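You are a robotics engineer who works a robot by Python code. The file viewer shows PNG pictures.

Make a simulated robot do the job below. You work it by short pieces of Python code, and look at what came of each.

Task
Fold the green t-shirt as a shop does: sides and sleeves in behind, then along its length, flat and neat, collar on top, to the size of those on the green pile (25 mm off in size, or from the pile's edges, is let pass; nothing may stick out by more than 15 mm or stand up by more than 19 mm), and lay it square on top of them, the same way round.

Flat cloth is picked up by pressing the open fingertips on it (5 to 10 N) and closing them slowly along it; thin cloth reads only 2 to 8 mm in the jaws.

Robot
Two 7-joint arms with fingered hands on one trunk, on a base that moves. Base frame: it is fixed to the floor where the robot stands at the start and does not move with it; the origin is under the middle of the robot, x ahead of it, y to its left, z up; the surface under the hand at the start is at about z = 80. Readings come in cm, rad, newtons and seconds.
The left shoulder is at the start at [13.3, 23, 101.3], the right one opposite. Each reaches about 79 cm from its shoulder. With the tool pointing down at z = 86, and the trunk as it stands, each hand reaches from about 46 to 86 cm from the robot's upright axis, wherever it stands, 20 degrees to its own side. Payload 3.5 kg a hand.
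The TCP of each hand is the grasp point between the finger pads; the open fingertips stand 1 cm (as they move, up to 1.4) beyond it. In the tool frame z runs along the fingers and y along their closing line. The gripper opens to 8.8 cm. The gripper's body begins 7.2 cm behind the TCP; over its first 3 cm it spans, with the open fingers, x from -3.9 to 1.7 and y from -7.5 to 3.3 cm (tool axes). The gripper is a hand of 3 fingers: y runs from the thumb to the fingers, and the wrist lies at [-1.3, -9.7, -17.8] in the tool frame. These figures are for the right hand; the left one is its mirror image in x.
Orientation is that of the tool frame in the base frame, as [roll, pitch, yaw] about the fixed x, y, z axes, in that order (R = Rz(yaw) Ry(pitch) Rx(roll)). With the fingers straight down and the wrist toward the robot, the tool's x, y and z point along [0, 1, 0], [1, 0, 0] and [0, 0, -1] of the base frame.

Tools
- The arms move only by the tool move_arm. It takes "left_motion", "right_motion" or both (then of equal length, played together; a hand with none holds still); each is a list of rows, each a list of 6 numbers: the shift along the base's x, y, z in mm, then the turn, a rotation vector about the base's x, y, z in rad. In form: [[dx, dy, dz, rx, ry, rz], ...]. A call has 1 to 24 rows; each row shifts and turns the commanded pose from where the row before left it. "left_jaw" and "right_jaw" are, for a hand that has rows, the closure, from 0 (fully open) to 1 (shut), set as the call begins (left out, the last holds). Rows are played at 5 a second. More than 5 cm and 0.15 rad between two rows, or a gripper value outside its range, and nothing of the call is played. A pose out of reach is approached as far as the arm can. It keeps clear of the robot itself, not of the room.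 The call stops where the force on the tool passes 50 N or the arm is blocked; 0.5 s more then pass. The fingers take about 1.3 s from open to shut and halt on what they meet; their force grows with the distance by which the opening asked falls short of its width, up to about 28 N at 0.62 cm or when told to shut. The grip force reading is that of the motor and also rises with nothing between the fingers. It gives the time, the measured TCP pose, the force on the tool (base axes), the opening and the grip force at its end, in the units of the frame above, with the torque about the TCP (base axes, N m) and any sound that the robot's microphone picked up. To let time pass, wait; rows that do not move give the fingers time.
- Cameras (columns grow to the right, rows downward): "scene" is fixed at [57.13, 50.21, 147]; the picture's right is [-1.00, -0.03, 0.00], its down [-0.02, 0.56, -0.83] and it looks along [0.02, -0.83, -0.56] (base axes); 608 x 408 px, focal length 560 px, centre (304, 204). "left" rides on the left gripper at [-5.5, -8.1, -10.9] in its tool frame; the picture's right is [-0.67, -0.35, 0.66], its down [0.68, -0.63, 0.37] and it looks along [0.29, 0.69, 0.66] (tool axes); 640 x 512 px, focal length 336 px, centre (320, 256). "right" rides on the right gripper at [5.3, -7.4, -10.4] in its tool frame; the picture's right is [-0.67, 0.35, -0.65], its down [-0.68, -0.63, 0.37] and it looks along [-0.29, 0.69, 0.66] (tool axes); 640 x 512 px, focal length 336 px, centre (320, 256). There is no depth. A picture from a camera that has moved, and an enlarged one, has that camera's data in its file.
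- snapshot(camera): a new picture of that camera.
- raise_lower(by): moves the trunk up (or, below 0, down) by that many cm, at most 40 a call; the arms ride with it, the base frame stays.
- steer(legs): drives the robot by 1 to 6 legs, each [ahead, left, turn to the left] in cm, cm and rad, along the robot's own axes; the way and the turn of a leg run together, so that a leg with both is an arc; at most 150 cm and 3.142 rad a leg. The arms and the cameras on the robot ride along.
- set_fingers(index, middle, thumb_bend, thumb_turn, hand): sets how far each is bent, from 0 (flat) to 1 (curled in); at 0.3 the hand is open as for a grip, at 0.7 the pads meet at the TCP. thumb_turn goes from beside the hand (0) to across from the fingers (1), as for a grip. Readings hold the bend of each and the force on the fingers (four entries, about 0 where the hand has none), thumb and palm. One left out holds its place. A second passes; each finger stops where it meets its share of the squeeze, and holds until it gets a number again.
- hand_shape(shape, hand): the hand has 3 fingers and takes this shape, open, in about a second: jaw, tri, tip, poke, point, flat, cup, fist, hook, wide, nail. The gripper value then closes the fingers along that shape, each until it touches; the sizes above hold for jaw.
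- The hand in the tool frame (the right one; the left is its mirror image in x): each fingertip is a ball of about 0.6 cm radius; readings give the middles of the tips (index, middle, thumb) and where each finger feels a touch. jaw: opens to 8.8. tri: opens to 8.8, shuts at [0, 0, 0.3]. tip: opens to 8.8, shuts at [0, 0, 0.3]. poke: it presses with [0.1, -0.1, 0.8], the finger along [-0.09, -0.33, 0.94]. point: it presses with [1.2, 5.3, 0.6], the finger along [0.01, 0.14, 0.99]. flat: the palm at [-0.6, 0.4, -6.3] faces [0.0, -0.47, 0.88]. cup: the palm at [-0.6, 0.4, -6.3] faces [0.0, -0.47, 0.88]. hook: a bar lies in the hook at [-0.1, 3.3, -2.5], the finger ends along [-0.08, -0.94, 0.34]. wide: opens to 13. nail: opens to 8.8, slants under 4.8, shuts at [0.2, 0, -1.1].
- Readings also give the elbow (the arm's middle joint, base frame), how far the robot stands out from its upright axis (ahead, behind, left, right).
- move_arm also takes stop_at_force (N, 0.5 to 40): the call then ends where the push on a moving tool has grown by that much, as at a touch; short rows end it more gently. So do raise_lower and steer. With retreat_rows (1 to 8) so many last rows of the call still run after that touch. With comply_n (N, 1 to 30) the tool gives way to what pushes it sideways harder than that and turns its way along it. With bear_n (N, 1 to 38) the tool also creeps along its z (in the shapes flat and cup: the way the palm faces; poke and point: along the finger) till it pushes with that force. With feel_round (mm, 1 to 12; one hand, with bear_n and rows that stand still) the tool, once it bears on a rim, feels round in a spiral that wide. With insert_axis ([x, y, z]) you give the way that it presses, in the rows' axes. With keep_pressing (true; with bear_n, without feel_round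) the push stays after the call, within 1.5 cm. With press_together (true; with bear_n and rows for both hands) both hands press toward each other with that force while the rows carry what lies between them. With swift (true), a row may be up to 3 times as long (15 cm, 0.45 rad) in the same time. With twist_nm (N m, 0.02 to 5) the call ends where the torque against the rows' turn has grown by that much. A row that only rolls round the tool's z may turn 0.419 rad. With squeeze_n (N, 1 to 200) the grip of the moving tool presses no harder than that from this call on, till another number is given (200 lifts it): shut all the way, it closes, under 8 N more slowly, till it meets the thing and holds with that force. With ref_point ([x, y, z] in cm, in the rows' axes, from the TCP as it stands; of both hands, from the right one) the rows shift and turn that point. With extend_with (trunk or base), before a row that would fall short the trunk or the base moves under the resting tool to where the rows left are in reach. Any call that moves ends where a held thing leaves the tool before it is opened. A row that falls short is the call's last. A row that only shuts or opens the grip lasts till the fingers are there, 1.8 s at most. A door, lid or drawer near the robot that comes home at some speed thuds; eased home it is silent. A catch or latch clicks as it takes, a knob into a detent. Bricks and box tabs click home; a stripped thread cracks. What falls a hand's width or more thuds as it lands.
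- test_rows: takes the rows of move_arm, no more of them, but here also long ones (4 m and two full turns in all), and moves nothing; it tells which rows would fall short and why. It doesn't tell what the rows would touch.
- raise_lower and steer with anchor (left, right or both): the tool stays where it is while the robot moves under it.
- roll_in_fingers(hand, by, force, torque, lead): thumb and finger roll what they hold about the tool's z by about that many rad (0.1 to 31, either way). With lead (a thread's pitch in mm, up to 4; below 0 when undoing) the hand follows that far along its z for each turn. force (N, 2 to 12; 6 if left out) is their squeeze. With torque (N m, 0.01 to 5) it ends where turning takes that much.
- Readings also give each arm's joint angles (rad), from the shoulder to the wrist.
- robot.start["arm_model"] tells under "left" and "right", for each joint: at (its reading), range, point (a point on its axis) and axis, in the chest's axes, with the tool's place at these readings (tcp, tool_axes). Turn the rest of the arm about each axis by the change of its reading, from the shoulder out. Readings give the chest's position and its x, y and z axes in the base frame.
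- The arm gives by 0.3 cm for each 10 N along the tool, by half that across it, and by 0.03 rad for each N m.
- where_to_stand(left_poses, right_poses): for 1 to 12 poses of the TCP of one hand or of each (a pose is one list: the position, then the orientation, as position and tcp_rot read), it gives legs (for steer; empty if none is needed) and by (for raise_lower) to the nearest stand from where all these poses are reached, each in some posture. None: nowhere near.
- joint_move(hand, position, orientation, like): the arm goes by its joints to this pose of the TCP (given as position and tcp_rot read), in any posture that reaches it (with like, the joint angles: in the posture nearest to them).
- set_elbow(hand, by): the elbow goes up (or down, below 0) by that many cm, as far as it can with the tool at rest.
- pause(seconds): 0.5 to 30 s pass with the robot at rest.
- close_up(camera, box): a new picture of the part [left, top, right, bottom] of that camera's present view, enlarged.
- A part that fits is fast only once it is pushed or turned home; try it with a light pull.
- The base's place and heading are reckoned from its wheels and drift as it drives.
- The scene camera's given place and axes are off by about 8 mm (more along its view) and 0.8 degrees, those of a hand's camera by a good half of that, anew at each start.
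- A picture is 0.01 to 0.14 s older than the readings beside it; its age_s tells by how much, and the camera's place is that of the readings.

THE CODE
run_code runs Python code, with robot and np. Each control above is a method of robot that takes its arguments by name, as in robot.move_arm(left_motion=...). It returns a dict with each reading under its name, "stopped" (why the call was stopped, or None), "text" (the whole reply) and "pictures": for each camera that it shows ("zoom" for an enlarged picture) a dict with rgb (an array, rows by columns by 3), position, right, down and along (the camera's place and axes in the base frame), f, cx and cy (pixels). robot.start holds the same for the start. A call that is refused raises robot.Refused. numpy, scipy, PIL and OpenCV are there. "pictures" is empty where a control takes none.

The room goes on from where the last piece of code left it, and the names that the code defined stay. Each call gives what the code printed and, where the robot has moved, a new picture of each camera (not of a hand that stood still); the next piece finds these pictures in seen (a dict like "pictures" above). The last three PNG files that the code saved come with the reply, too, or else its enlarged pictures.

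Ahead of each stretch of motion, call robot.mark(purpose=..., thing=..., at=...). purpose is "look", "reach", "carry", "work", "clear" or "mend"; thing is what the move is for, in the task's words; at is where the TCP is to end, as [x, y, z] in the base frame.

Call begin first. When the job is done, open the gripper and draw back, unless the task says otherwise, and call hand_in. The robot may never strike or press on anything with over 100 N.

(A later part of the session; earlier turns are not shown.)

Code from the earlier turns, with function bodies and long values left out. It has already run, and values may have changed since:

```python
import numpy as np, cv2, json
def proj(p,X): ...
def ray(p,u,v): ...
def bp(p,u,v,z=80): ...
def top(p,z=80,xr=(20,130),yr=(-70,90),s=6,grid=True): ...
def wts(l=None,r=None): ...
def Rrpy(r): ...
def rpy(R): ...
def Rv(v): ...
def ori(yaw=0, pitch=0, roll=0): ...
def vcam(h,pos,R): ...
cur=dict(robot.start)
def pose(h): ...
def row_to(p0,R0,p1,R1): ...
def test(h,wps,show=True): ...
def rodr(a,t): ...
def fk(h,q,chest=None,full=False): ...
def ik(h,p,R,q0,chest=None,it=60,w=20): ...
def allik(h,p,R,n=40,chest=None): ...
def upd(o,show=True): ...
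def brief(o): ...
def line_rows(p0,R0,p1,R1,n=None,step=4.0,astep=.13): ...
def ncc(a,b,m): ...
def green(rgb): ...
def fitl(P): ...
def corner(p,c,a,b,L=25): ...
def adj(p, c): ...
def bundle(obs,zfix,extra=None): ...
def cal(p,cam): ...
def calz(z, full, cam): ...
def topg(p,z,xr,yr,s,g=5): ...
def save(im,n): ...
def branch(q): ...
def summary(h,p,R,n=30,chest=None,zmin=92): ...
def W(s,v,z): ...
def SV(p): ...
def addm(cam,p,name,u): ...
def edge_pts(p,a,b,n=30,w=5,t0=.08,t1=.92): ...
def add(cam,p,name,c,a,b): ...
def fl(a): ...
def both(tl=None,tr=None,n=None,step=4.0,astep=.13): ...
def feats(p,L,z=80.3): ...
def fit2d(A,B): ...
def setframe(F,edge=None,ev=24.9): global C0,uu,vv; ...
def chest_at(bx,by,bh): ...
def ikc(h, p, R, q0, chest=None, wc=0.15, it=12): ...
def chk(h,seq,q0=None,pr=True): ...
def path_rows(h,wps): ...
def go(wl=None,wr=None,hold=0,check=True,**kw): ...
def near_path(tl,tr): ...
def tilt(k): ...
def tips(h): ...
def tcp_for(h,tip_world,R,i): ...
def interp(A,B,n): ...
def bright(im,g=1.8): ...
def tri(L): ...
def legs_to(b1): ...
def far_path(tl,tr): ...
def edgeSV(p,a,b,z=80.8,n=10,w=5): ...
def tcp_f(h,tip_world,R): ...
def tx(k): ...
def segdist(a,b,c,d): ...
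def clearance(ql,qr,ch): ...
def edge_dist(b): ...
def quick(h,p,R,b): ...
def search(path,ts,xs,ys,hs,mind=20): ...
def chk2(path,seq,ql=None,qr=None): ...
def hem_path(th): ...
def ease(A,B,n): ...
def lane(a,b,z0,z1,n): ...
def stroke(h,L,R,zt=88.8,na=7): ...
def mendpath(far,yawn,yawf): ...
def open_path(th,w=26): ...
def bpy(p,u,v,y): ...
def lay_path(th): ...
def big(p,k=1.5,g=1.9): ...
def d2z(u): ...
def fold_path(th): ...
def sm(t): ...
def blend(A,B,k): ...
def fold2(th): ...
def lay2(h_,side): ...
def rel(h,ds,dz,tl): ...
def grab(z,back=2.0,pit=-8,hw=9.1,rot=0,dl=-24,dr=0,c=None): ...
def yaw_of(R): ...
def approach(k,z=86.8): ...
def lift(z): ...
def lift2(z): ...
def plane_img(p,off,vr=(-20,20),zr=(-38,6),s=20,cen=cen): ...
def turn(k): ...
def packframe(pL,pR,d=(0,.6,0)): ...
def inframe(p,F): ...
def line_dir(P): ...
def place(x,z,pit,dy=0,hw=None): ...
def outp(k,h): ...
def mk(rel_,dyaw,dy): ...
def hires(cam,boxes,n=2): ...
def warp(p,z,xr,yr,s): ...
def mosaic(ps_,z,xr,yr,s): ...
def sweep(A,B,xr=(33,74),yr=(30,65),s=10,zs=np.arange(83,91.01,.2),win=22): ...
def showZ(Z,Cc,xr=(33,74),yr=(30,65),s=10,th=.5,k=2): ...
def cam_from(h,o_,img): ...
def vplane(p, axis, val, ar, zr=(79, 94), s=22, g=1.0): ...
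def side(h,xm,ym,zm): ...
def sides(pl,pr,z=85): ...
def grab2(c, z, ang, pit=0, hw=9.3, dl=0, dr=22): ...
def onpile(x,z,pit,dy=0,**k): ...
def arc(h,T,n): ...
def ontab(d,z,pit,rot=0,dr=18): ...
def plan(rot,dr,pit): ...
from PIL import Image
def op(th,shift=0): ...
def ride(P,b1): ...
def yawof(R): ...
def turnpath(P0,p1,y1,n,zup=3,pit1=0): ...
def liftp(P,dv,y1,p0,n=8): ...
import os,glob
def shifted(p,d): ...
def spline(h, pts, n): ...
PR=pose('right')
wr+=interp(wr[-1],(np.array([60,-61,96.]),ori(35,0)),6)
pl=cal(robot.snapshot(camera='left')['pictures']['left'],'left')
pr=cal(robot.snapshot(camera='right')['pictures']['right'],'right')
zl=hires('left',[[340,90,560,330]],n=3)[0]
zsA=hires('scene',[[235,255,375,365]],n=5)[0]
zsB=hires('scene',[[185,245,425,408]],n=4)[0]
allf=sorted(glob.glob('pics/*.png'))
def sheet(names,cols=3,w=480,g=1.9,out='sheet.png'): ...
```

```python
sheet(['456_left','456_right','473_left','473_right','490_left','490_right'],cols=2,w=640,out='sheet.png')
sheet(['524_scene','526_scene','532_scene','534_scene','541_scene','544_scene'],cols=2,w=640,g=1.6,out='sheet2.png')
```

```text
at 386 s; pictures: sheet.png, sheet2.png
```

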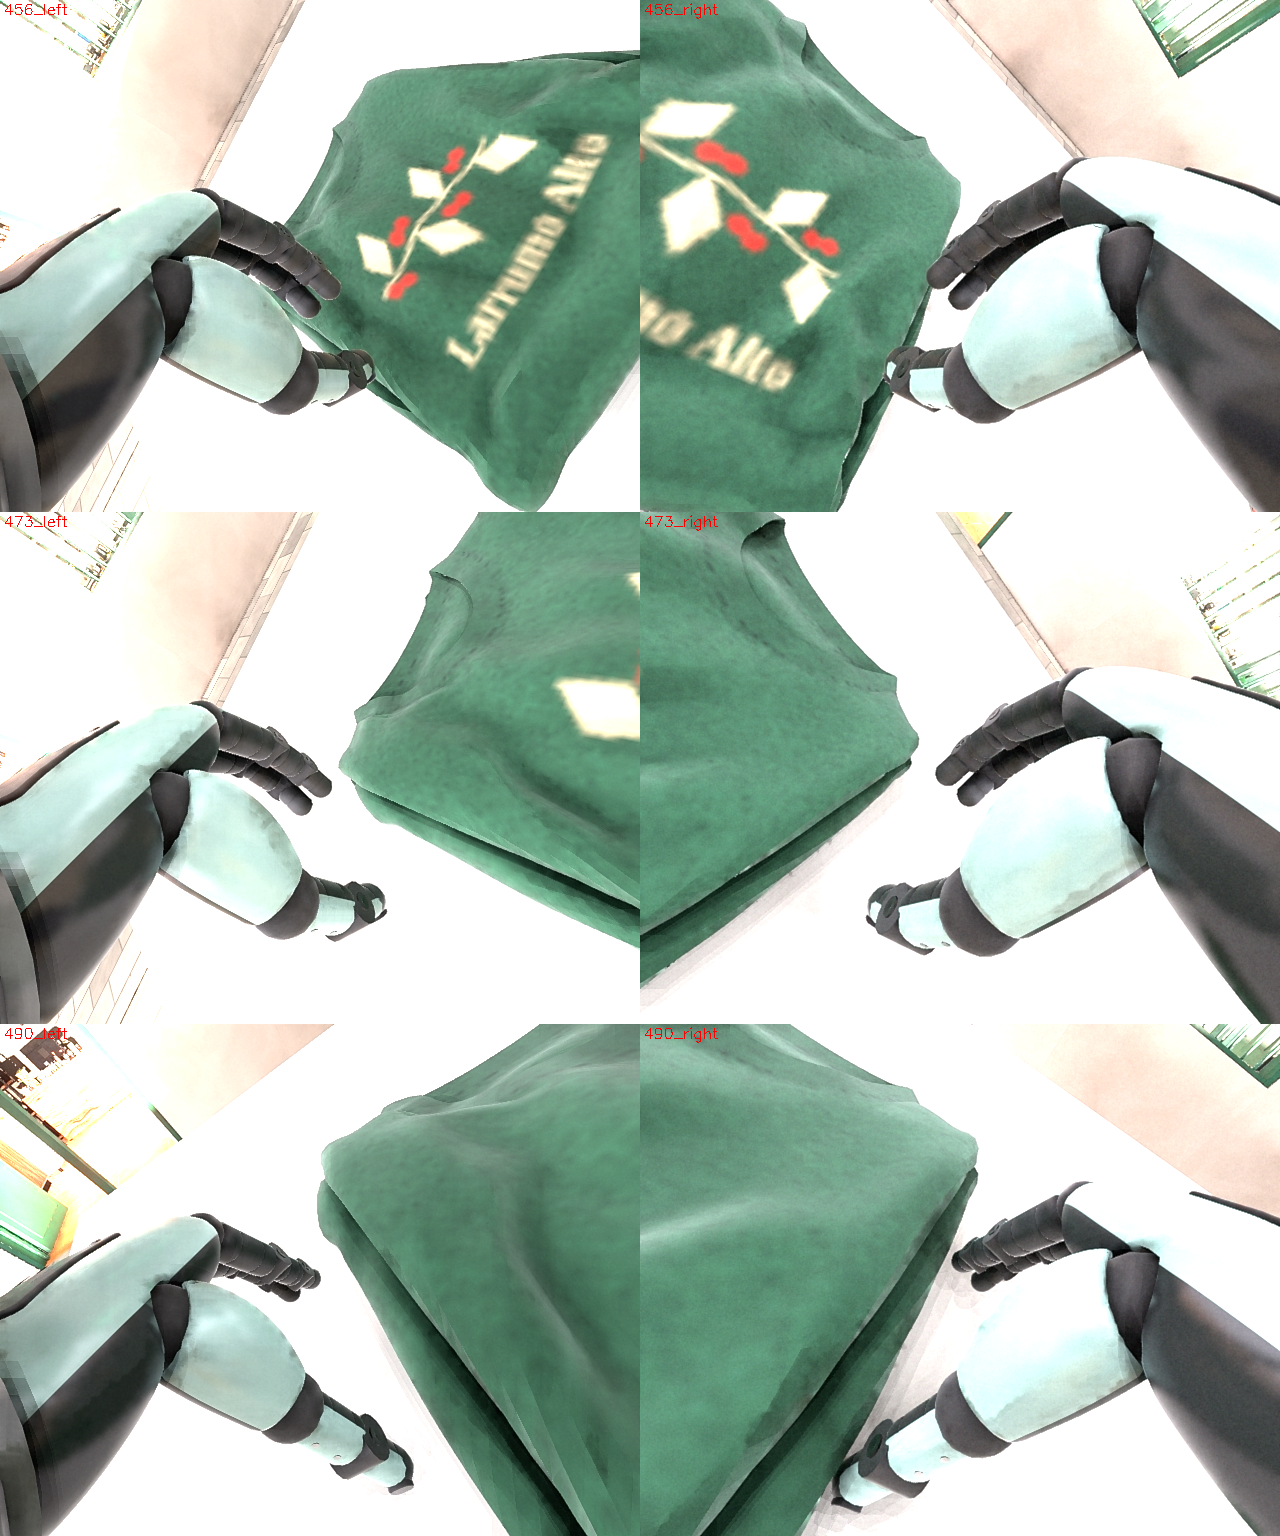

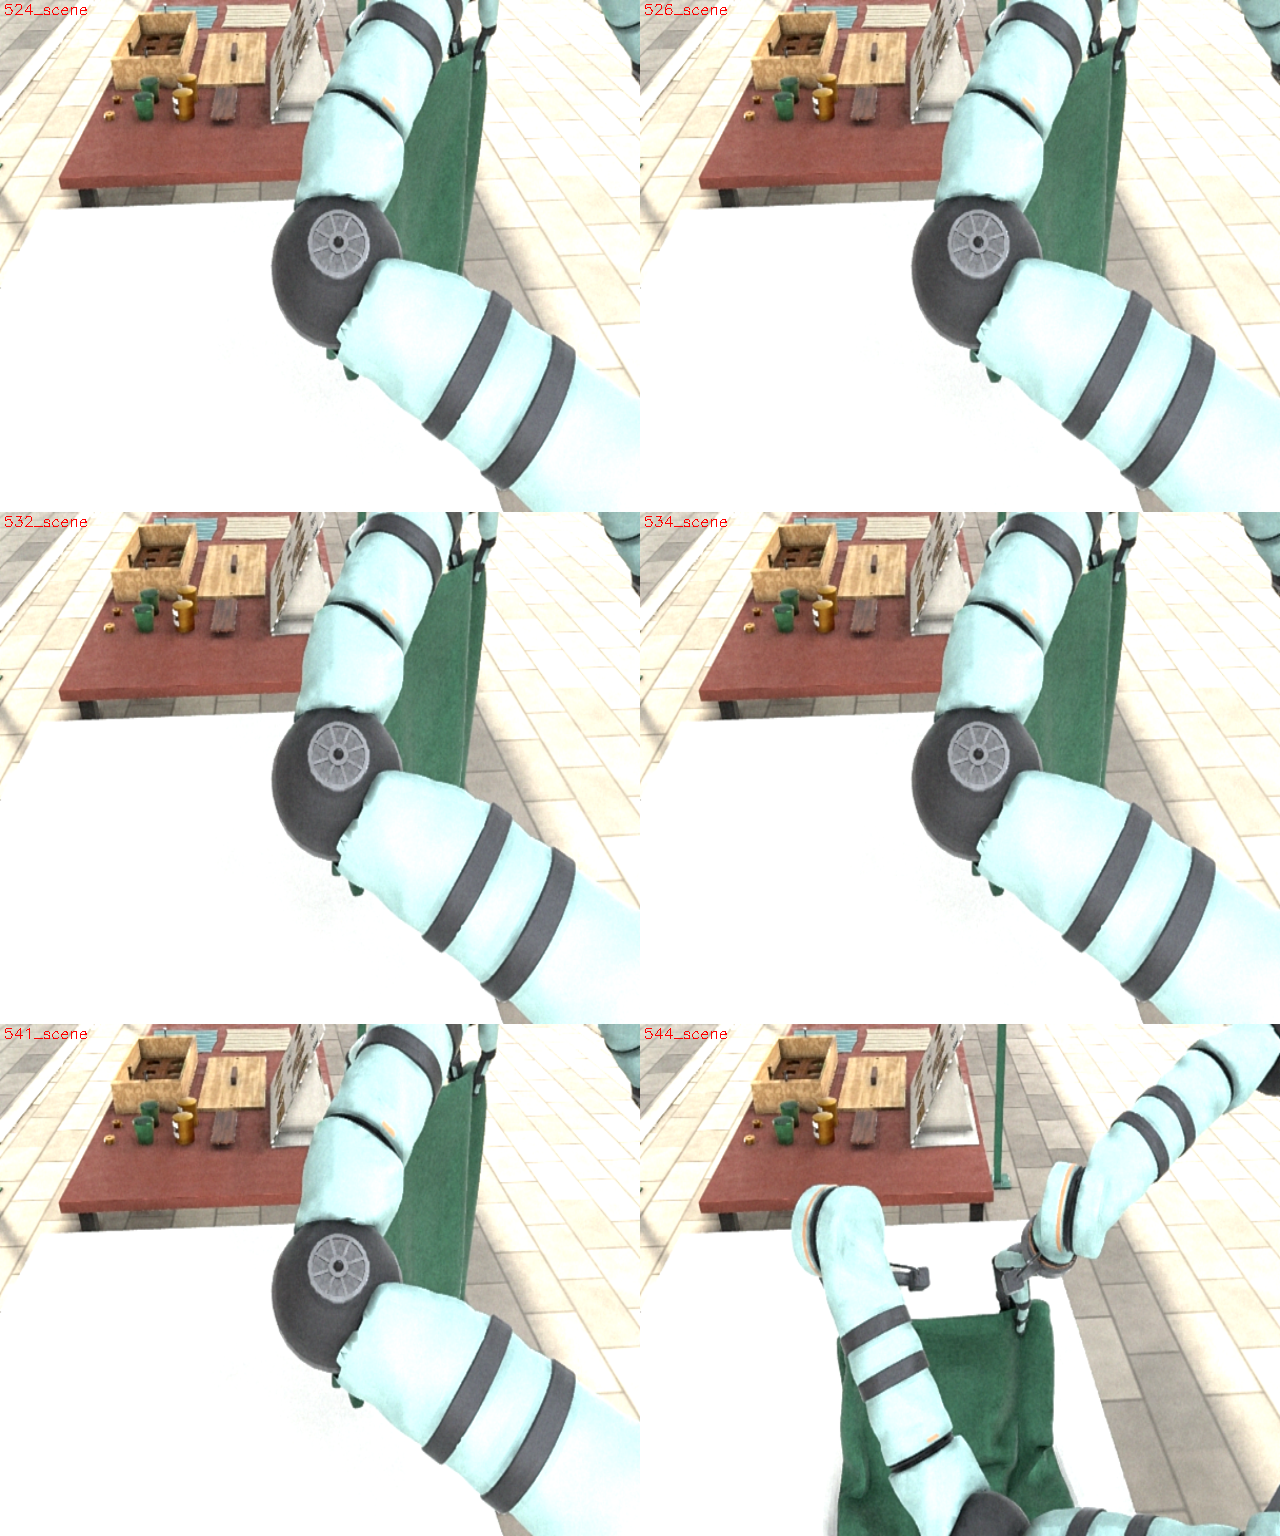

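```python
robot.mark(purpose='reach',thing='green t-shirt far sleeve, cuff',at=[60.5,-10,86])
o=upd(robot.steer(legs=legs_to((11,-12,0))));b=cur['robot x, y, heading'];print(edge_dist(b))
TL=(np.array([60.6,-9.6,87.]),ori(-62,6));TR=(np.array([50,-24,94.]),ori(50,0))
wl=spline('left',[((63.5,-2,95),ori(-70,3)),TL],9);wr=spline('right',[TR],9)
chk2(None,[(dict(left=wl[i],right=wr[i]),b) for i in(0,2,4,6,8)])
```

```text
t 388.6 stopped None base [10.97, -11.42, 0.014]
  left [66.03, 10.81, 100.01] [-3.142, -0.002, 0.173] F [-0.1, -2.7, -0.4] gap 2.94 grip 0.1 q [1.087, 0.808, -0.276, 1.433, 2.253, -2.098, -0.059]
  right [56.05, -8.7, 96.0] [-3.133, 0.0, 2.519] F [1.0, -0.3, -1.2] gap 3.33 grip 0.0 q [1.847, 0.848, -1.567, 2.007, 1.485, -0.923, 1.066]
25.240610000000004
 [ 1.097e+01 -1.142e+01  1.000e-02] L err 0.0 m 0.68 [ 1.1  0.8 -0.4  1.5  2.2 -1.9 -0.1] ez 104 | R err 0.0 m 0.46 [ 1.7  0.9 -1.5  2.1  1.5 -1.   1.1] ez 119 | clear 21
 [ 1.097e+01 -1.142e+01  1.000e-02] L err 0.0 m 0.84 [ 1.1  0.8 -0.5  1.6  2.  -1.8  0. ] ez 102 | R err 0.0 m 0.35 [ 1.6  1.  -1.4  2.2  1.4 -1.1  1.1] ez 117 | clear 20
 [ 1.097e+01 -1.142e+01  1.000e-02] L err 0.0 m 0.82 [ 1.1  0.7 -0.6  1.7  1.8 -1.6  0.1] ez 101 | R err 0.0 m 0.25 [ 1.5  1.1 -1.3  2.3  1.4 -1.1  1. ] ez 116 | clear 19
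 [ 1.097e+01 -1.142e+01  1.000e-02] L err 0.0 m 0.76 [ 1.   0.7 -0.7  1.8  1.6 -1.4  0.2] ez 99 | R err 0.0 m 0.16 [ 1.4  1.2 -1.2  2.4  1.4 -1.1  1. ] ez 115 | clear 18
 [ 1.097e+01 -1.142e+01  1.000e-02] L err 0.0 m 0.72 [ 1.   0.6 -0.8  1.8  1.4 -1.3  0.3] ez 97 | R err 0.0 m 0.09 [ 1.2  1.3 -1.   2.4  1.5 -1.2  0.9] ez 112 | clear 19
at 389 s; pictures: scene, right, left
```

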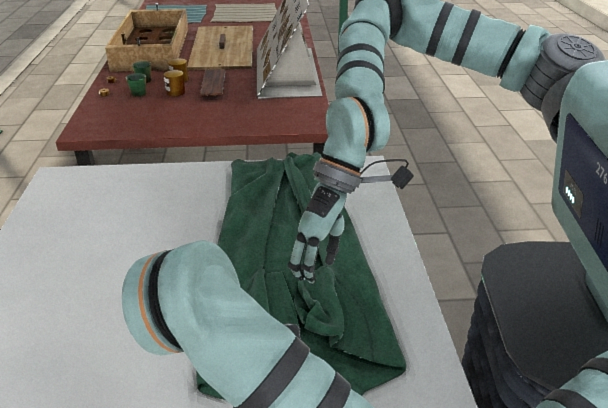

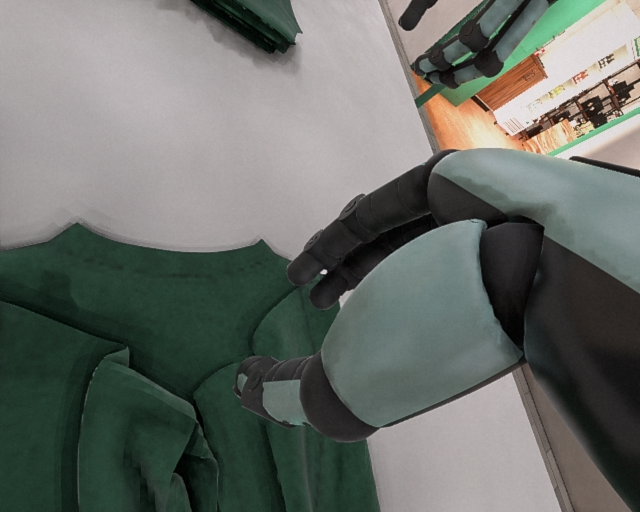

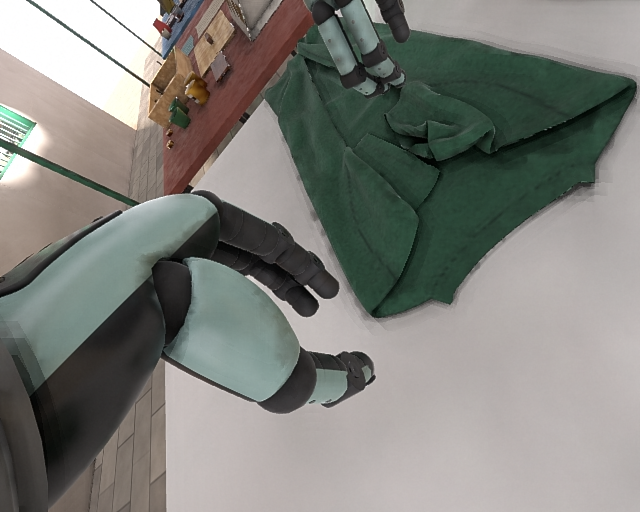

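```python
pl=cal(seen['left'],'left');pr=cal(seen['right'],'right')
zl=hires('left',[[340,70,520,215]],n=3)[0];zl['rgb']=zl['rgb'].astype(np.uint8);save(big(zl,1.6,2.4),'zl.png')
zr=hires('right',[[60,320,300,512]],n=3)[0];zr['rgb']=zr['rgb'].astype(np.uint8);save(big(zr,1.6,2.4),'zr.png')
print('collar near',tri([(pl,(596,183)),(pr,(77,222))]),'far',tri([(pl,(451,304)),(pr,(261,239))]))
print([bp(pl,u,v,80.8).round(1).tolist() for u,v in[(375,318),(637,82)]])
```

```text
collar near (array([49.99516791,  1.62251686, 80.63519272]), [0.22, 0.22]) far (array([64.87489398,  4.13966312, 80.20150408]), [0.33, 0.33])
[[72.8, 1.3, 80.8], [42.8, -4.1, 80.8]]
at 389 s; pictures: zl.png, zr.png
```

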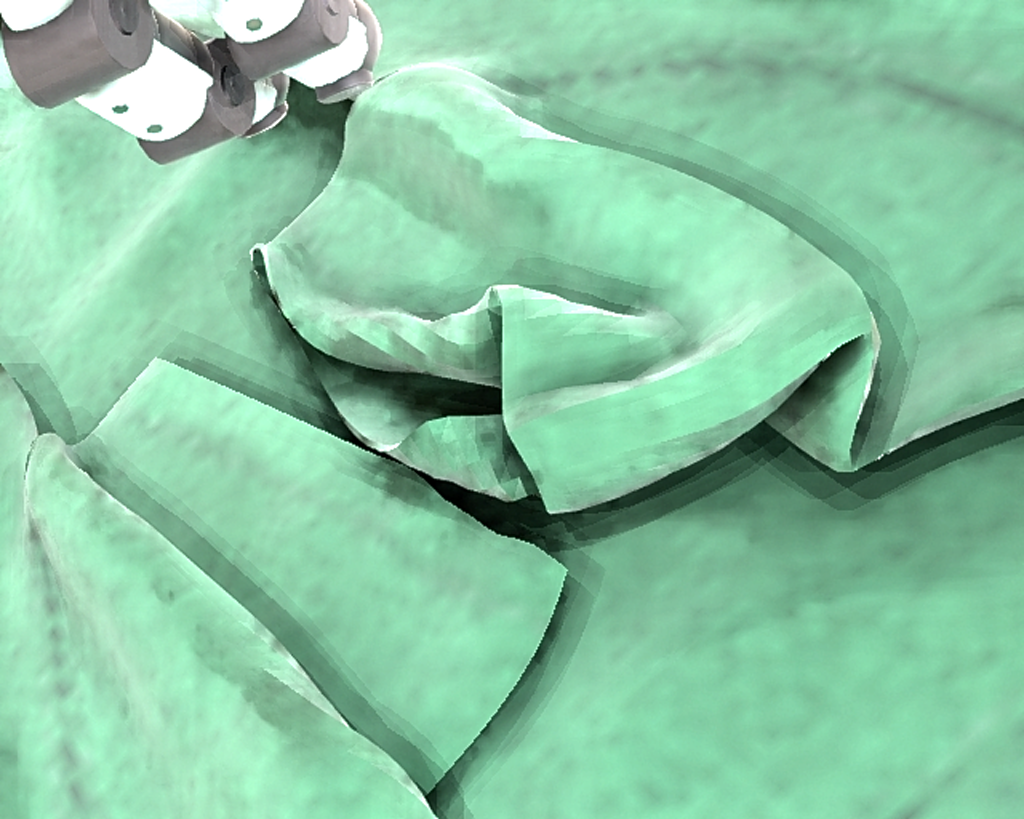

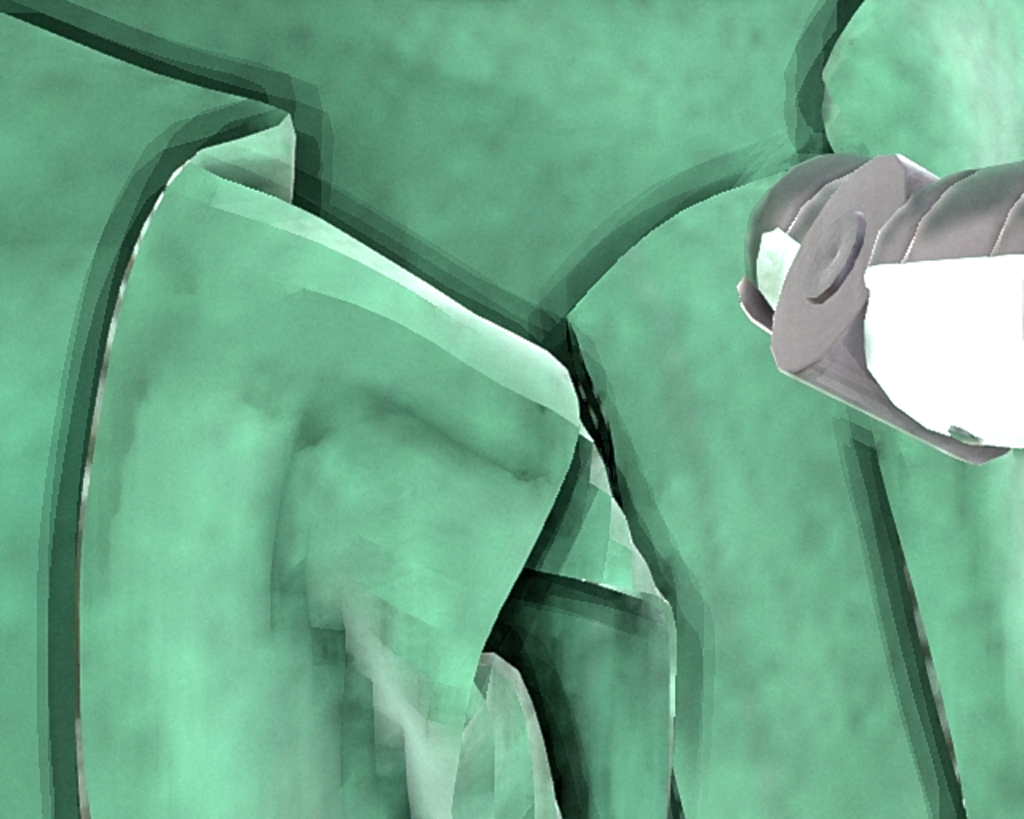

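```python
for k,(a,b_) in dict(farT=((567,573),(568,318)),nearT=((550,512),(572,372)),pleat=((853,470),(290,115)),peak=((497,287),(462,735)),low=((395,450),(668,603))).items():
    X,e=tri([(zl,np.array(a)/1.6),(zr,np.array(b_)/1.6)]);print(k,X.round(1),e)
print([bp(zl,u/1.6,v/1.6,81).round(1).tolist() for u,v in[(567,573),(520,680),(432,795),(158,358)]])
# against the scene zoom
so=np.array([-1.55,-.1,0]);zq=shifted(zsA,so)
for k,(a,b_) in dict(farT=((567,573),(527,530)),nearT=((550,512),(546,483)),pleat=((853,470),(722,620)),peak=((497,287),(624,304))).items():
    X,e=tri([(zl,np.array(a)/1.6),(zq,np.array(b_)/1.8)]);print(k,X.round(1),e)
```

```text
farT [58.5 -9.8 80.6] [0.3, 0.3]
nearT [ 58.1 -10.6  81.6] [0.2, 0.2]
pleat [53.8 -6.7 81.6] [0.29, 0.29]
peak [ 56.2 -14.8  83.2] [0.25, 0.25]
low [ 59.6 -14.   82.3] [0.35, 0.35]
[[58.7, -9.7, 81.0], [60.6, -8.2, 81.0], [63.2, -7.2, 81.0], [63.1, -24.3, 81.0]]
farT [ 58.7 -23.1  66.7] [0.21, 0.21]
nearT [ 58.1 -21.9  70.1] [0.04, 0.04]
pleat [53.6 -9.5 78.7] [0.16, 0.16]
peak [ 56.1 -19.6  79.3] [0.06, 0.06]
at 389 s; pictures: none, as the robot has not moved
```

```python
TL=(np.array([60.1,-9.55,84.3]),ori(-58,3));TR=(np.array([54,-25,94.]),ori(45,0))
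wl=spline('left',[((63,-2,94),ori(-68,2)),((60.8,-8.3,87.5),ori(-60,3)),TL],12);wr=spline('right',[TR],8);wr+=[wr[-1]]*4
o=go(wl,wr,left_jaw=.61,right_jaw=.55);print(tips('left').round(2))
zl=hires('left',[[240,230,480,450]],n=3)[0];zl['rgb']=zl['rgb'].astype(np.uint8);im=big(zl,1.6,2.4).copy()
for x in tips('left'):
    q=(proj(zl,np.r_[x[:2],80.6])[0]*1.6).astype(int);cv2.circle(im,tuple(q),8,(255,0,0),2)
save(im,'zl.png')
```

```text
t 392.2 stopped None base [10.98, -11.44, 0.014]
  left [60.07, -9.79, 84.3] [3.096, -0.002, 0.557] F [0.5, -1.8, -0.5] gap 3.29 grip 0.1 q [0.773, 0.374, -0.536, 1.791, 1.264, -1.611, 0.363]
  right [53.98, -25.12, 93.95] [3.14, 0.0, 2.354] F [0.3, -1.5, -1.2] gap 3.86 grip 0.1 q [1.682, 1.377, -1.602, 2.325, 1.347, -0.841, 1.002]
[[ 60.88 -12.01  84.09]
 [ 62.01 -11.31  83.97]
 [ 58.82  -7.78  83.91]]
at 392 s; pictures: scene, right, left, zl.png
```

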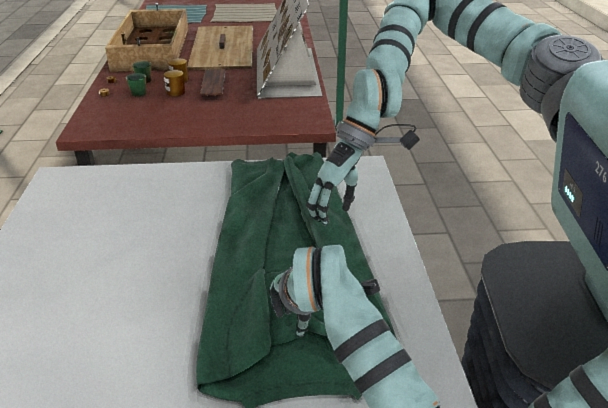

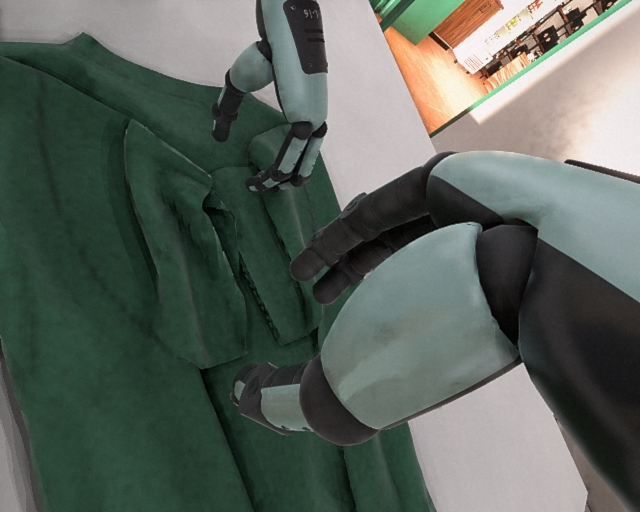

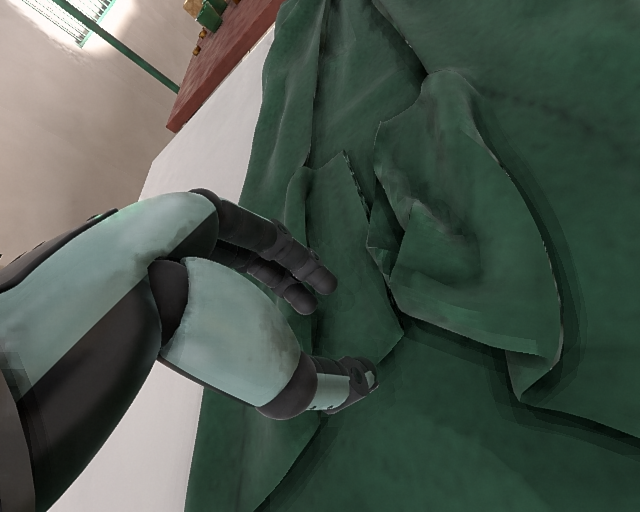

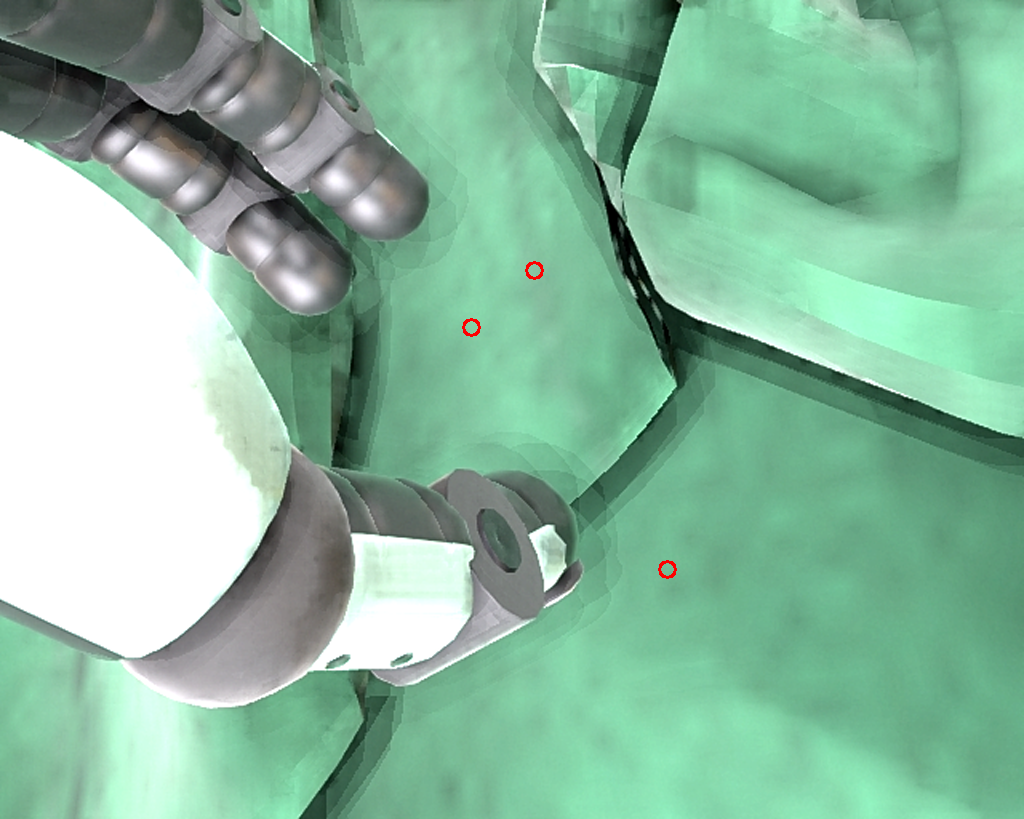

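```python
robot.mark(purpose='reach',thing='green t-shirt far sleeve, cuff',at=[60.5,-10.2,81.4])
TL=(np.array([60.1,-9.6,81.55]),ori(-58,3))
o=go(interp(pose('left'),TL,4),None);print(tips('left').round(2))
d=np.array([np.cos(np.radians(-58)),np.sin(np.radians(-58))])
wl=[(TL[0]+np.r_[d*.9,-.15]*min(1,k/7),TL[1]) for k in range(1,11)]
o=go(wl,None,left_jaw=1,squeeze_n=7.5,check=False)
robot.mark(purpose='work',thing='green t-shirt: lift the far sleeve',at=[75,-8,96])
PL=pose('left');wl=[PL]+interp(PL,(PL[0]+np.array([.3,0,5]),ori(-58,0)),4)
o=go(wl,None,left_jaw=1,squeeze_n=16);print(cur['left_fingertips'])
zr=hires('right',[[130,50,370,300]],n=3)[0];zr['rgb']=zr['rgb'].astype(np.uint8);save(big(zr,1.6,2.4),'zr.png')
save(big(robot.snapshot(camera='left')['pictures']['left'],1.6,2.2),'l.png')
```

```text
t 393.4 stopped None base [10.98, -11.44, 0.014]
  left [60.08, -9.58, 81.52] [3.089, 0.004, 0.557] F [0.7, -2.7, -0.3] gap 3.29 grip 0.0 q [0.724, 0.365, -0.545, 1.749, 1.215, -1.525, 0.278]
  right [53.98, -25.12, 93.96] [3.14, 0.002, 2.354] F [0.4, -1.4, -1.4] gap 3.86 grip 0.0 q [1.682, 1.379, -1.602, 2.325, 1.347, -0.841, 1.002]
[[ 60.89 -11.8   81.33]
 [ 62.02 -11.11  81.2 ]
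 [ 58.83  -7.58  81.12]]
t 395.9 stopped None base [10.98, -11.44, 0.014]
  left [60.67, -10.34, 81.48] [3.086, -0.003, 0.557] F [0.9, -2.6, 0.2] gap 0.0 grip 7.2 q [0.742, 0.346, -0.552, 1.719, 1.196, -1.51, 0.269]
  right [53.98, -25.13, 93.95] [3.14, 0.0, 2.354] F [0.3, -1.2, -1.5] gap 3.86 grip 0.1 q [1.682, 1.379, -1.602, 2.325, 1.347, -0.841, 1.002]
t 397.4 stopped None base [10.98, -11.44, 0.014]
  left [60.92, -10.32, 86.43] [-3.142, 0.003, 0.565] F [1.0, -2.0, -0.8] gap 0.0 grip 15.9 q [0.86, 0.361, -0.534, 1.752, 1.328, -1.71, 0.447]
  right [53.97, -25.13, 93.95] [3.14, 0.002, 2.354] F [1.0, -0.8, -0.8] gap 3.86 grip 0.1 q [1.682, 1.379, -1.602, 2.327, 1.347, -0.841, 1.002]
[[-0.53, 0.24, 0.42], [0.87, 0.12, 0.33], [0.05, -0.21, 0.22]]
at 398 s; pictures: scene, left, zr.png, l.png
```

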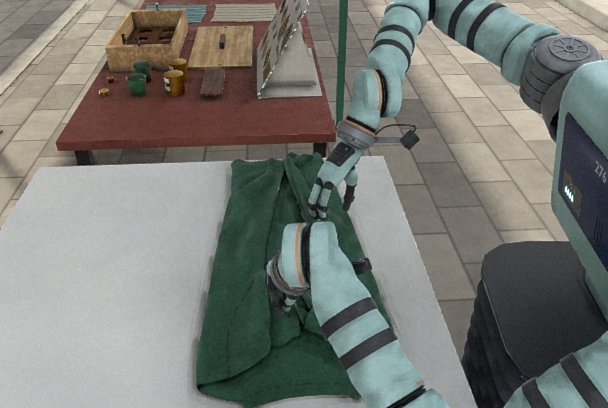

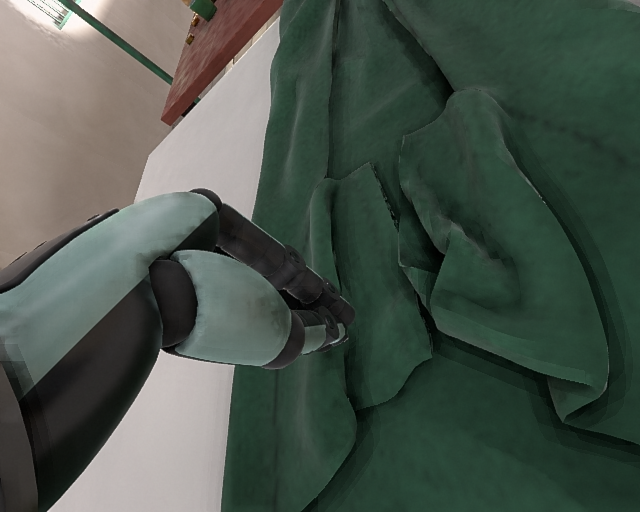

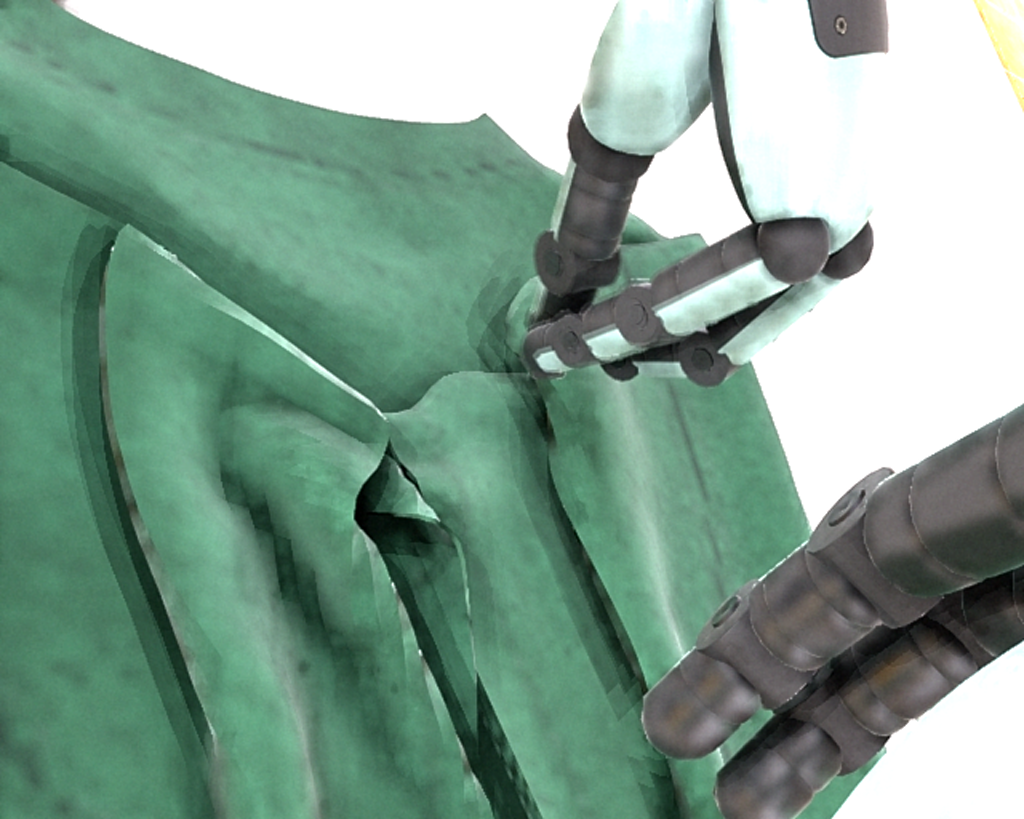

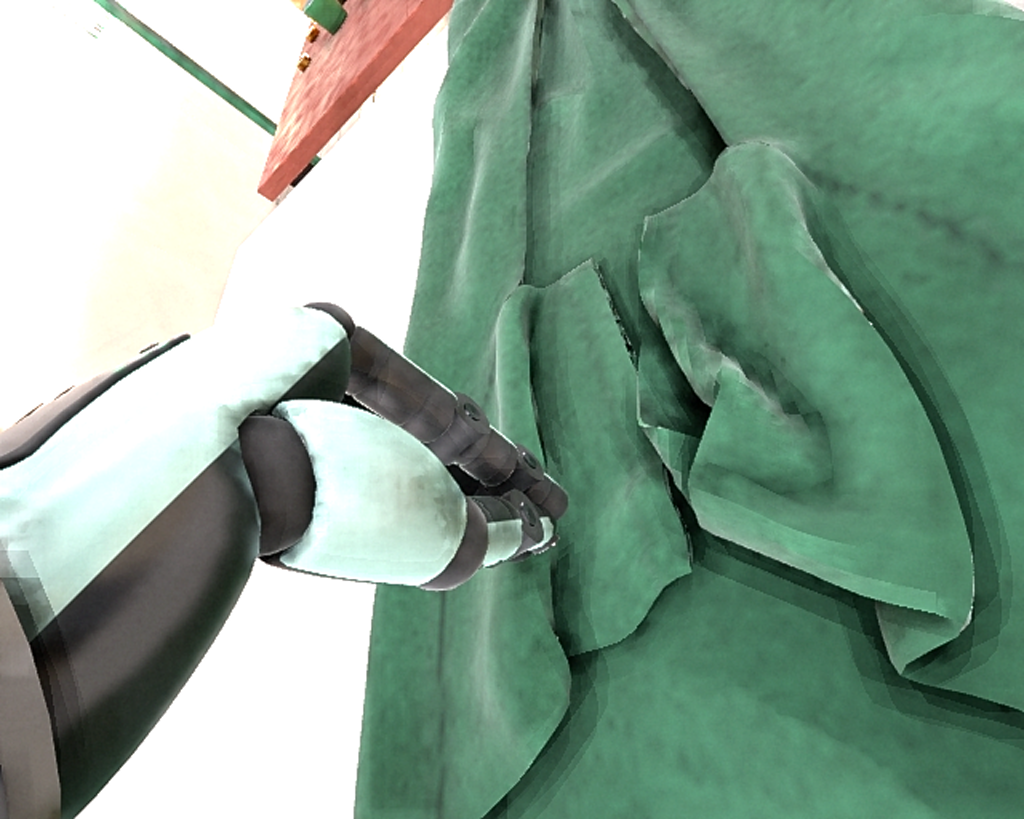

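```python
pl=cal(robot.snapshot(camera='left')['pictures']['left'],'left')
print([bp(pl,u/1.6,v/1.6,80.7).round(1).tolist() for u,v in[(690,573),(665,590),(630,640),(570,657),(660,460)]])
robot.mark(purpose='mend',thing='green t-shirt far sleeve, cuff',at=[61,-11.2,81.2])
TL=(np.array([60.2,-10.0,81.25]),ori(-58,-1));PL=pose('left')
wl=[(PL[0]+np.array([-.2,.1,-.3]),PL[1])]+interp((PL[0]+np.array([-.2,.1,-.3]),PL[1]),(TL[0]+np.array([0,0,1.0]),TL[1]),4)+[(TL[0]+np.array([0,0,.4]),TL[1]),TL]
o=go(wl,None,left_jaw=.59,hold=2);print(tips('left').round(2),cur['left_mean force'],cur['left_finger forces'])
```

```text
[[59.0, -9.6, 80.7], [59.9, -9.1, 80.7], [61.3, -7.6, 80.7], [63.6, -7.1, 80.7], [59.8, -13.6, 80.7]]
t 402.6 stopped None base [10.98, -11.44, 0.014]
  left [60.26, -10.04, 81.36] [-3.124, -0.004, 0.555] F [1.4, -2.0, 4.1] gap 3.51 grip 0.1 q [0.777, 0.346, -0.574, 1.705, 1.227, -1.599, 0.333]
  right [53.97, -25.12, 93.95] [3.14, 0.002, 2.354] F [1.3, 0.2, -1.5] gap 3.86 grip 0.0 q [1.682, 1.379, -1.602, 2.325, 1.347, -0.841, 1.002]
[[ 61.02 -12.28  81.04]
 [ 62.28 -11.52  81.03]
 [ 58.92  -7.91  81.22]] [1.53, -2.06, 4.02] [0.1, 0.0, 0.0, 0.0, 0.0, 0.1]
at 403 s; pictures: scene, left
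```

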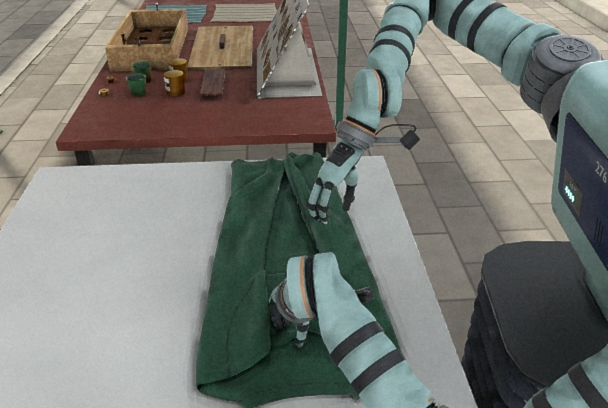

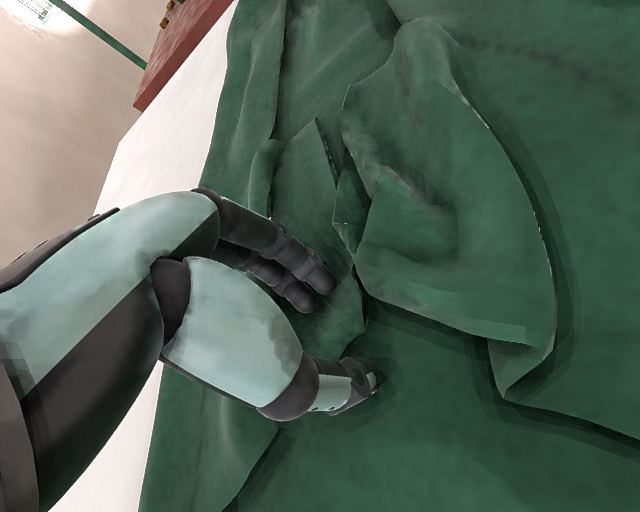

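```python
PL=pose('left')
wl=[(PL[0]+np.r_[d*1.35*min(1,k/8),-.12*min(1,k/2)],ori(-58,-1+3*min(1,k/2))) for k in range(1,12)]
o=go(wl,None,left_jaw=1,squeeze_n=7.5,check=False);print(cur['left_fingertips'])
robot.mark(purpose='work',thing='green t-shirt: lift the far sleeve',at=[75,-8,96])
PL=pose('left');wl=[PL]+interp(PL,(PL[0]+np.array([.2,0,4.5]),ori(-58,0)),4)
o=go(wl,None,left_jaw=1,squeeze_n=16);print(cur['left_fingertips'])
zr=hires('right',[[130,50,370,300]],n=3)[0];zr['rgb']=zr['rgb'].astype(np.uint8);save(big(zr,1.6,2.4),'zr.png')
save(big(robot.snapshot(camera='left')['pictures']['left'],1.6,2.2),'l.png')
```

```text
t 405.0 stopped None base [10.98, -11.44, 0.014]
  left [60.97, -11.21, 81.34] [3.105, 0.004, 0.564] F [1.0, -3.6, 6.7] gap 0.0 grip 7.3 q [0.77, 0.321, -0.564, 1.679, 1.19, -1.524, 0.291]
  right [53.96, -25.14, 93.95] [3.14, 0.0, 2.354] F [1.6, 0.3, -1.3] gap 3.86 grip 0.1 q [1.682, 1.377, -1.602, 2.323, 1.347, -0.841, 1.0]
[[-0.59, 0.13, 0.31], [0.86, 0.27, 0.38], [0.05, -0.98, 0.42]]
t 406.3 stopped None base [10.98, -11.44, 0.014]
  left [61.18, -11.14, 85.64] [3.14, -0.005, 0.557] F [0.0, -2.0, -0.5] gap 0.0 grip 15.7 q [0.859, 0.335, -0.546, 1.721, 1.292, -1.681, 0.414]
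  right [53.98, -25.13, 93.95] [3.14, 0.0, 2.354] F [1.6, 0.2, -1.5] gap 3.86 grip 0.0 q [1.681, 1.377, -1.602, 2.325, 1.346, -0.841, 1.004]
[[-0.59, 0.13, 0.31], [0.58, 0.26, 0.51], [-0.01, -0.96, 0.39]]
at 407 s; pictures: scene, left, zr.png, l.png
```

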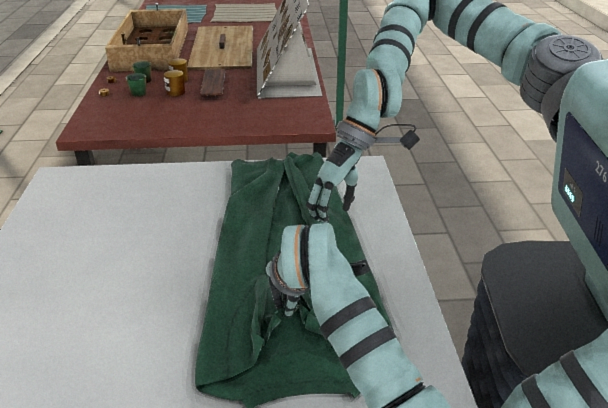

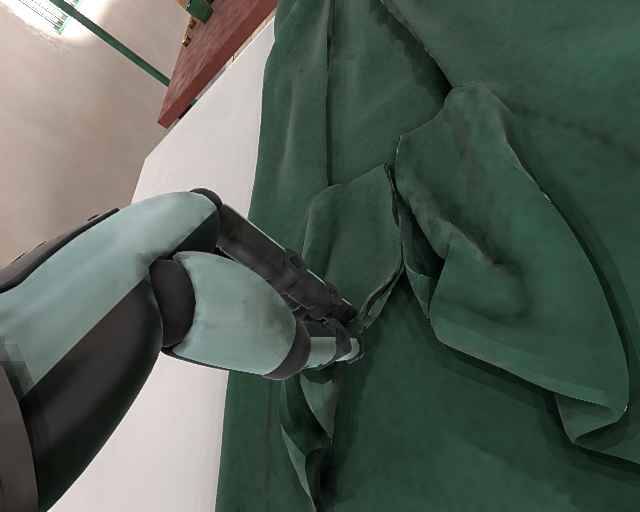

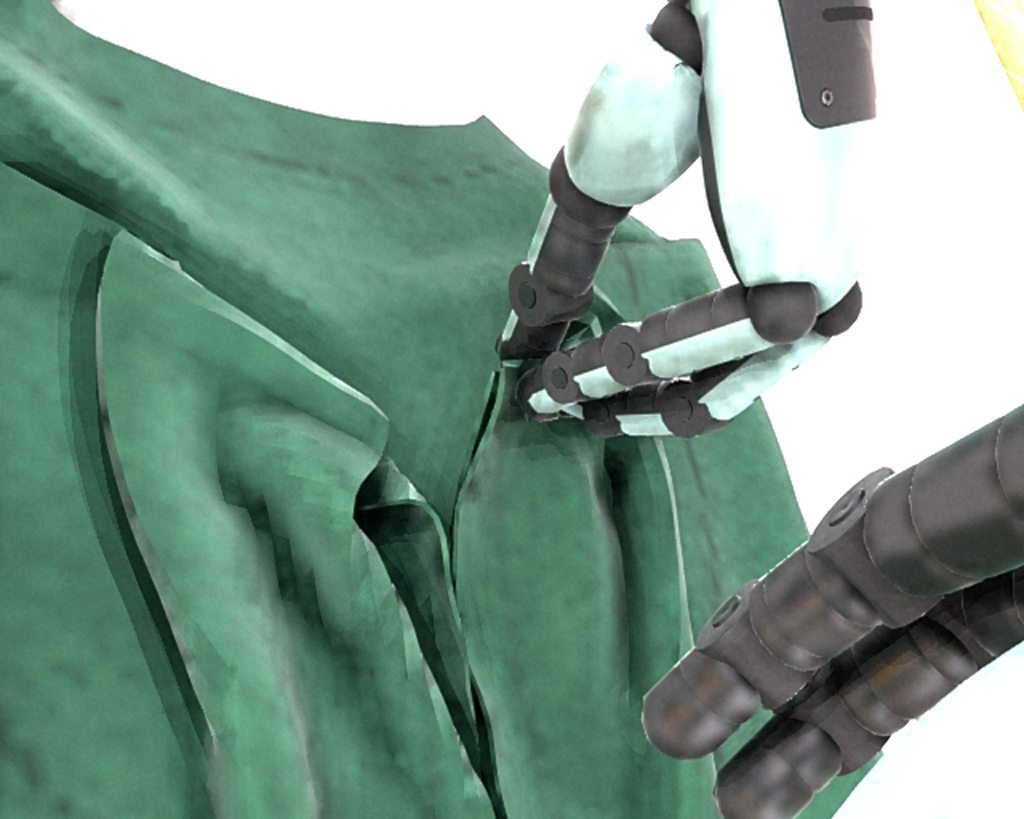

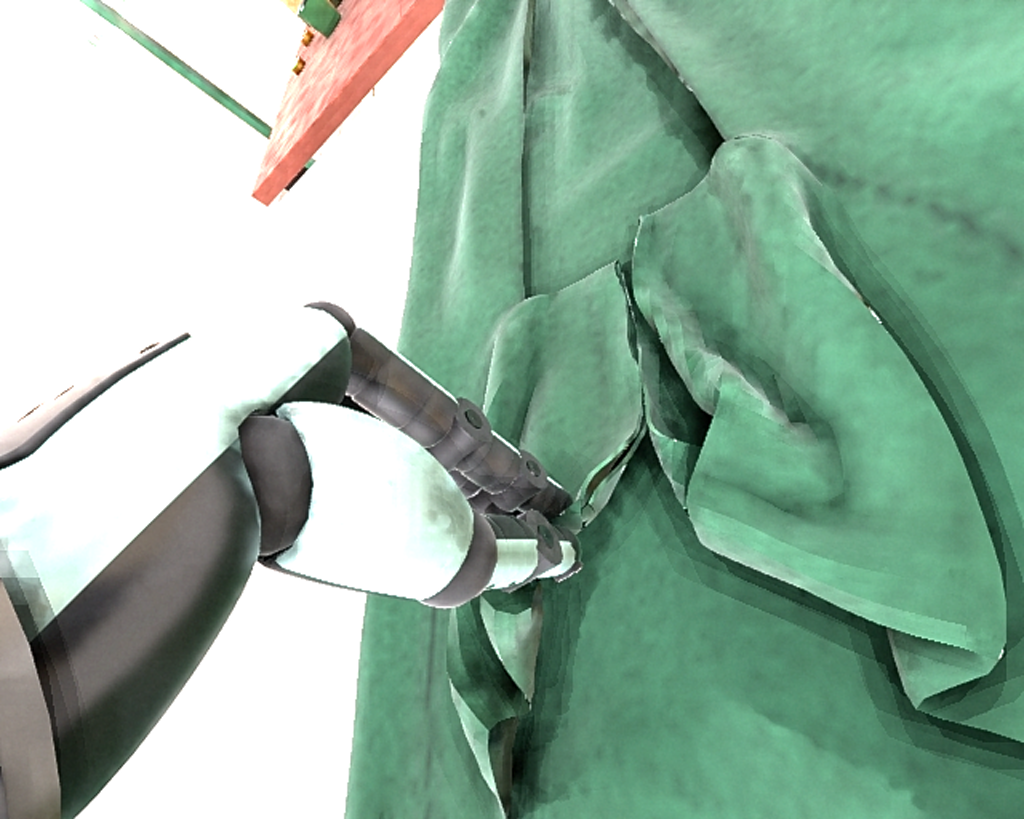

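```python
wl=spline('left',[((63.5,-11.3,91.5),ori(-56,0)),((69,-11.3,95.5),ori(-52,3)),((75,-11.3,96.3),ori(-48,8))],12)
TR=(np.array([57.5,-11.0,86.0]),ori(33,-8))
wr=[pose('right')]*3+spline('right',[((55.8,-16,91.5),ori(38,-4)),TR],9)
chk2(None,[(dict(left=wl[i],right=wr[i]),b) for i in(2,5,8,11)])
o=go(wl,wr,right_jaw=.53);print(tips('right').round(1))
pl=cal(robot.snapshot(camera='left')['pictures']['left'],'left');pr=cal(robot.snapshot(camera='right')['pictures']['right'],'right')
im=big(pr,1.6,2.2).copy()
for x in tips('right'):
    q=(proj(pr,x-np.array([0,0,4.4]))[0]*1.6).astype(int);cv2.circle(im,tuple(q),8,(255,0,0),2)
save(im,'r.png');save(big(pl,1.6,2.2),'l.png')
```

```text
[ 1.097e+01 -1.142e+01  1.000e-02] L err 0.0 m 0.83 [ 1.   0.4 -0.6  1.7  1.4 -1.7  0.5] ez 97 | R err 0.0 m 0.21 [ 1.6  1.4 -1.5  2.3  1.4 -0.9  1. ] ez 119 | clear 17
 [ 1.097e+01 -1.142e+01  1.000e-02] L err 0.0 m 0.88 [ 1.2  0.5 -0.7  1.6  1.5 -1.6  0.5] ez 100 | R err 0.0 m 0.30 [ 1.6  1.1 -1.4  2.2  1.4 -1.1  1.2] ez 116 | clear 13
 [ 1.097e+01 -1.142e+01  1.000e-02] L err 0.0 m 0.88 [ 1.3  0.5 -0.7  1.4  1.5 -1.5  0.5] ez 103 | R err 0.0 m 0.44 [ 1.5  0.9 -1.4  2.1  1.4 -1.3  1.4] ez 113 | clear 15
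 [ 1.097e+01 -1.142e+01  1.000e-02] L err 0.0 m 0.84 [ 1.3  0.4 -0.7  1.2  1.4 -1.3  0.3] ez 104 | R err 0.0 m 0.64 [ 1.5  0.7 -1.4  1.9  1.3 -1.4  1.4] ez 109 | clear 18
t 410.2 stopped None base [10.98, -11.44, 0.014]
  left [74.95, -11.3, 96.27] [3.002, 0.002, 0.726] F [0.4, -2.2, -0.2] gap 0.0 grip 16.1 q [1.222, 0.286, -0.389, 1.243, 1.293, -1.529, 0.288]
  right [57.47, -11.07, 86.04] [-3.002, 0.0, 2.15] F [1.1, -0.4, -0.9] gap 4.05 grip 0.0 q [1.696, 0.714, -1.653, 1.902, 1.316, -1.122, 1.527]
[[ 59.4  -9.2  85.4]
 [ 60.1 -10.5  85.4]
 [ 55.2 -12.6  86.2]]
at 410 s; pictures: scene, right, left, r.png, l.png
```

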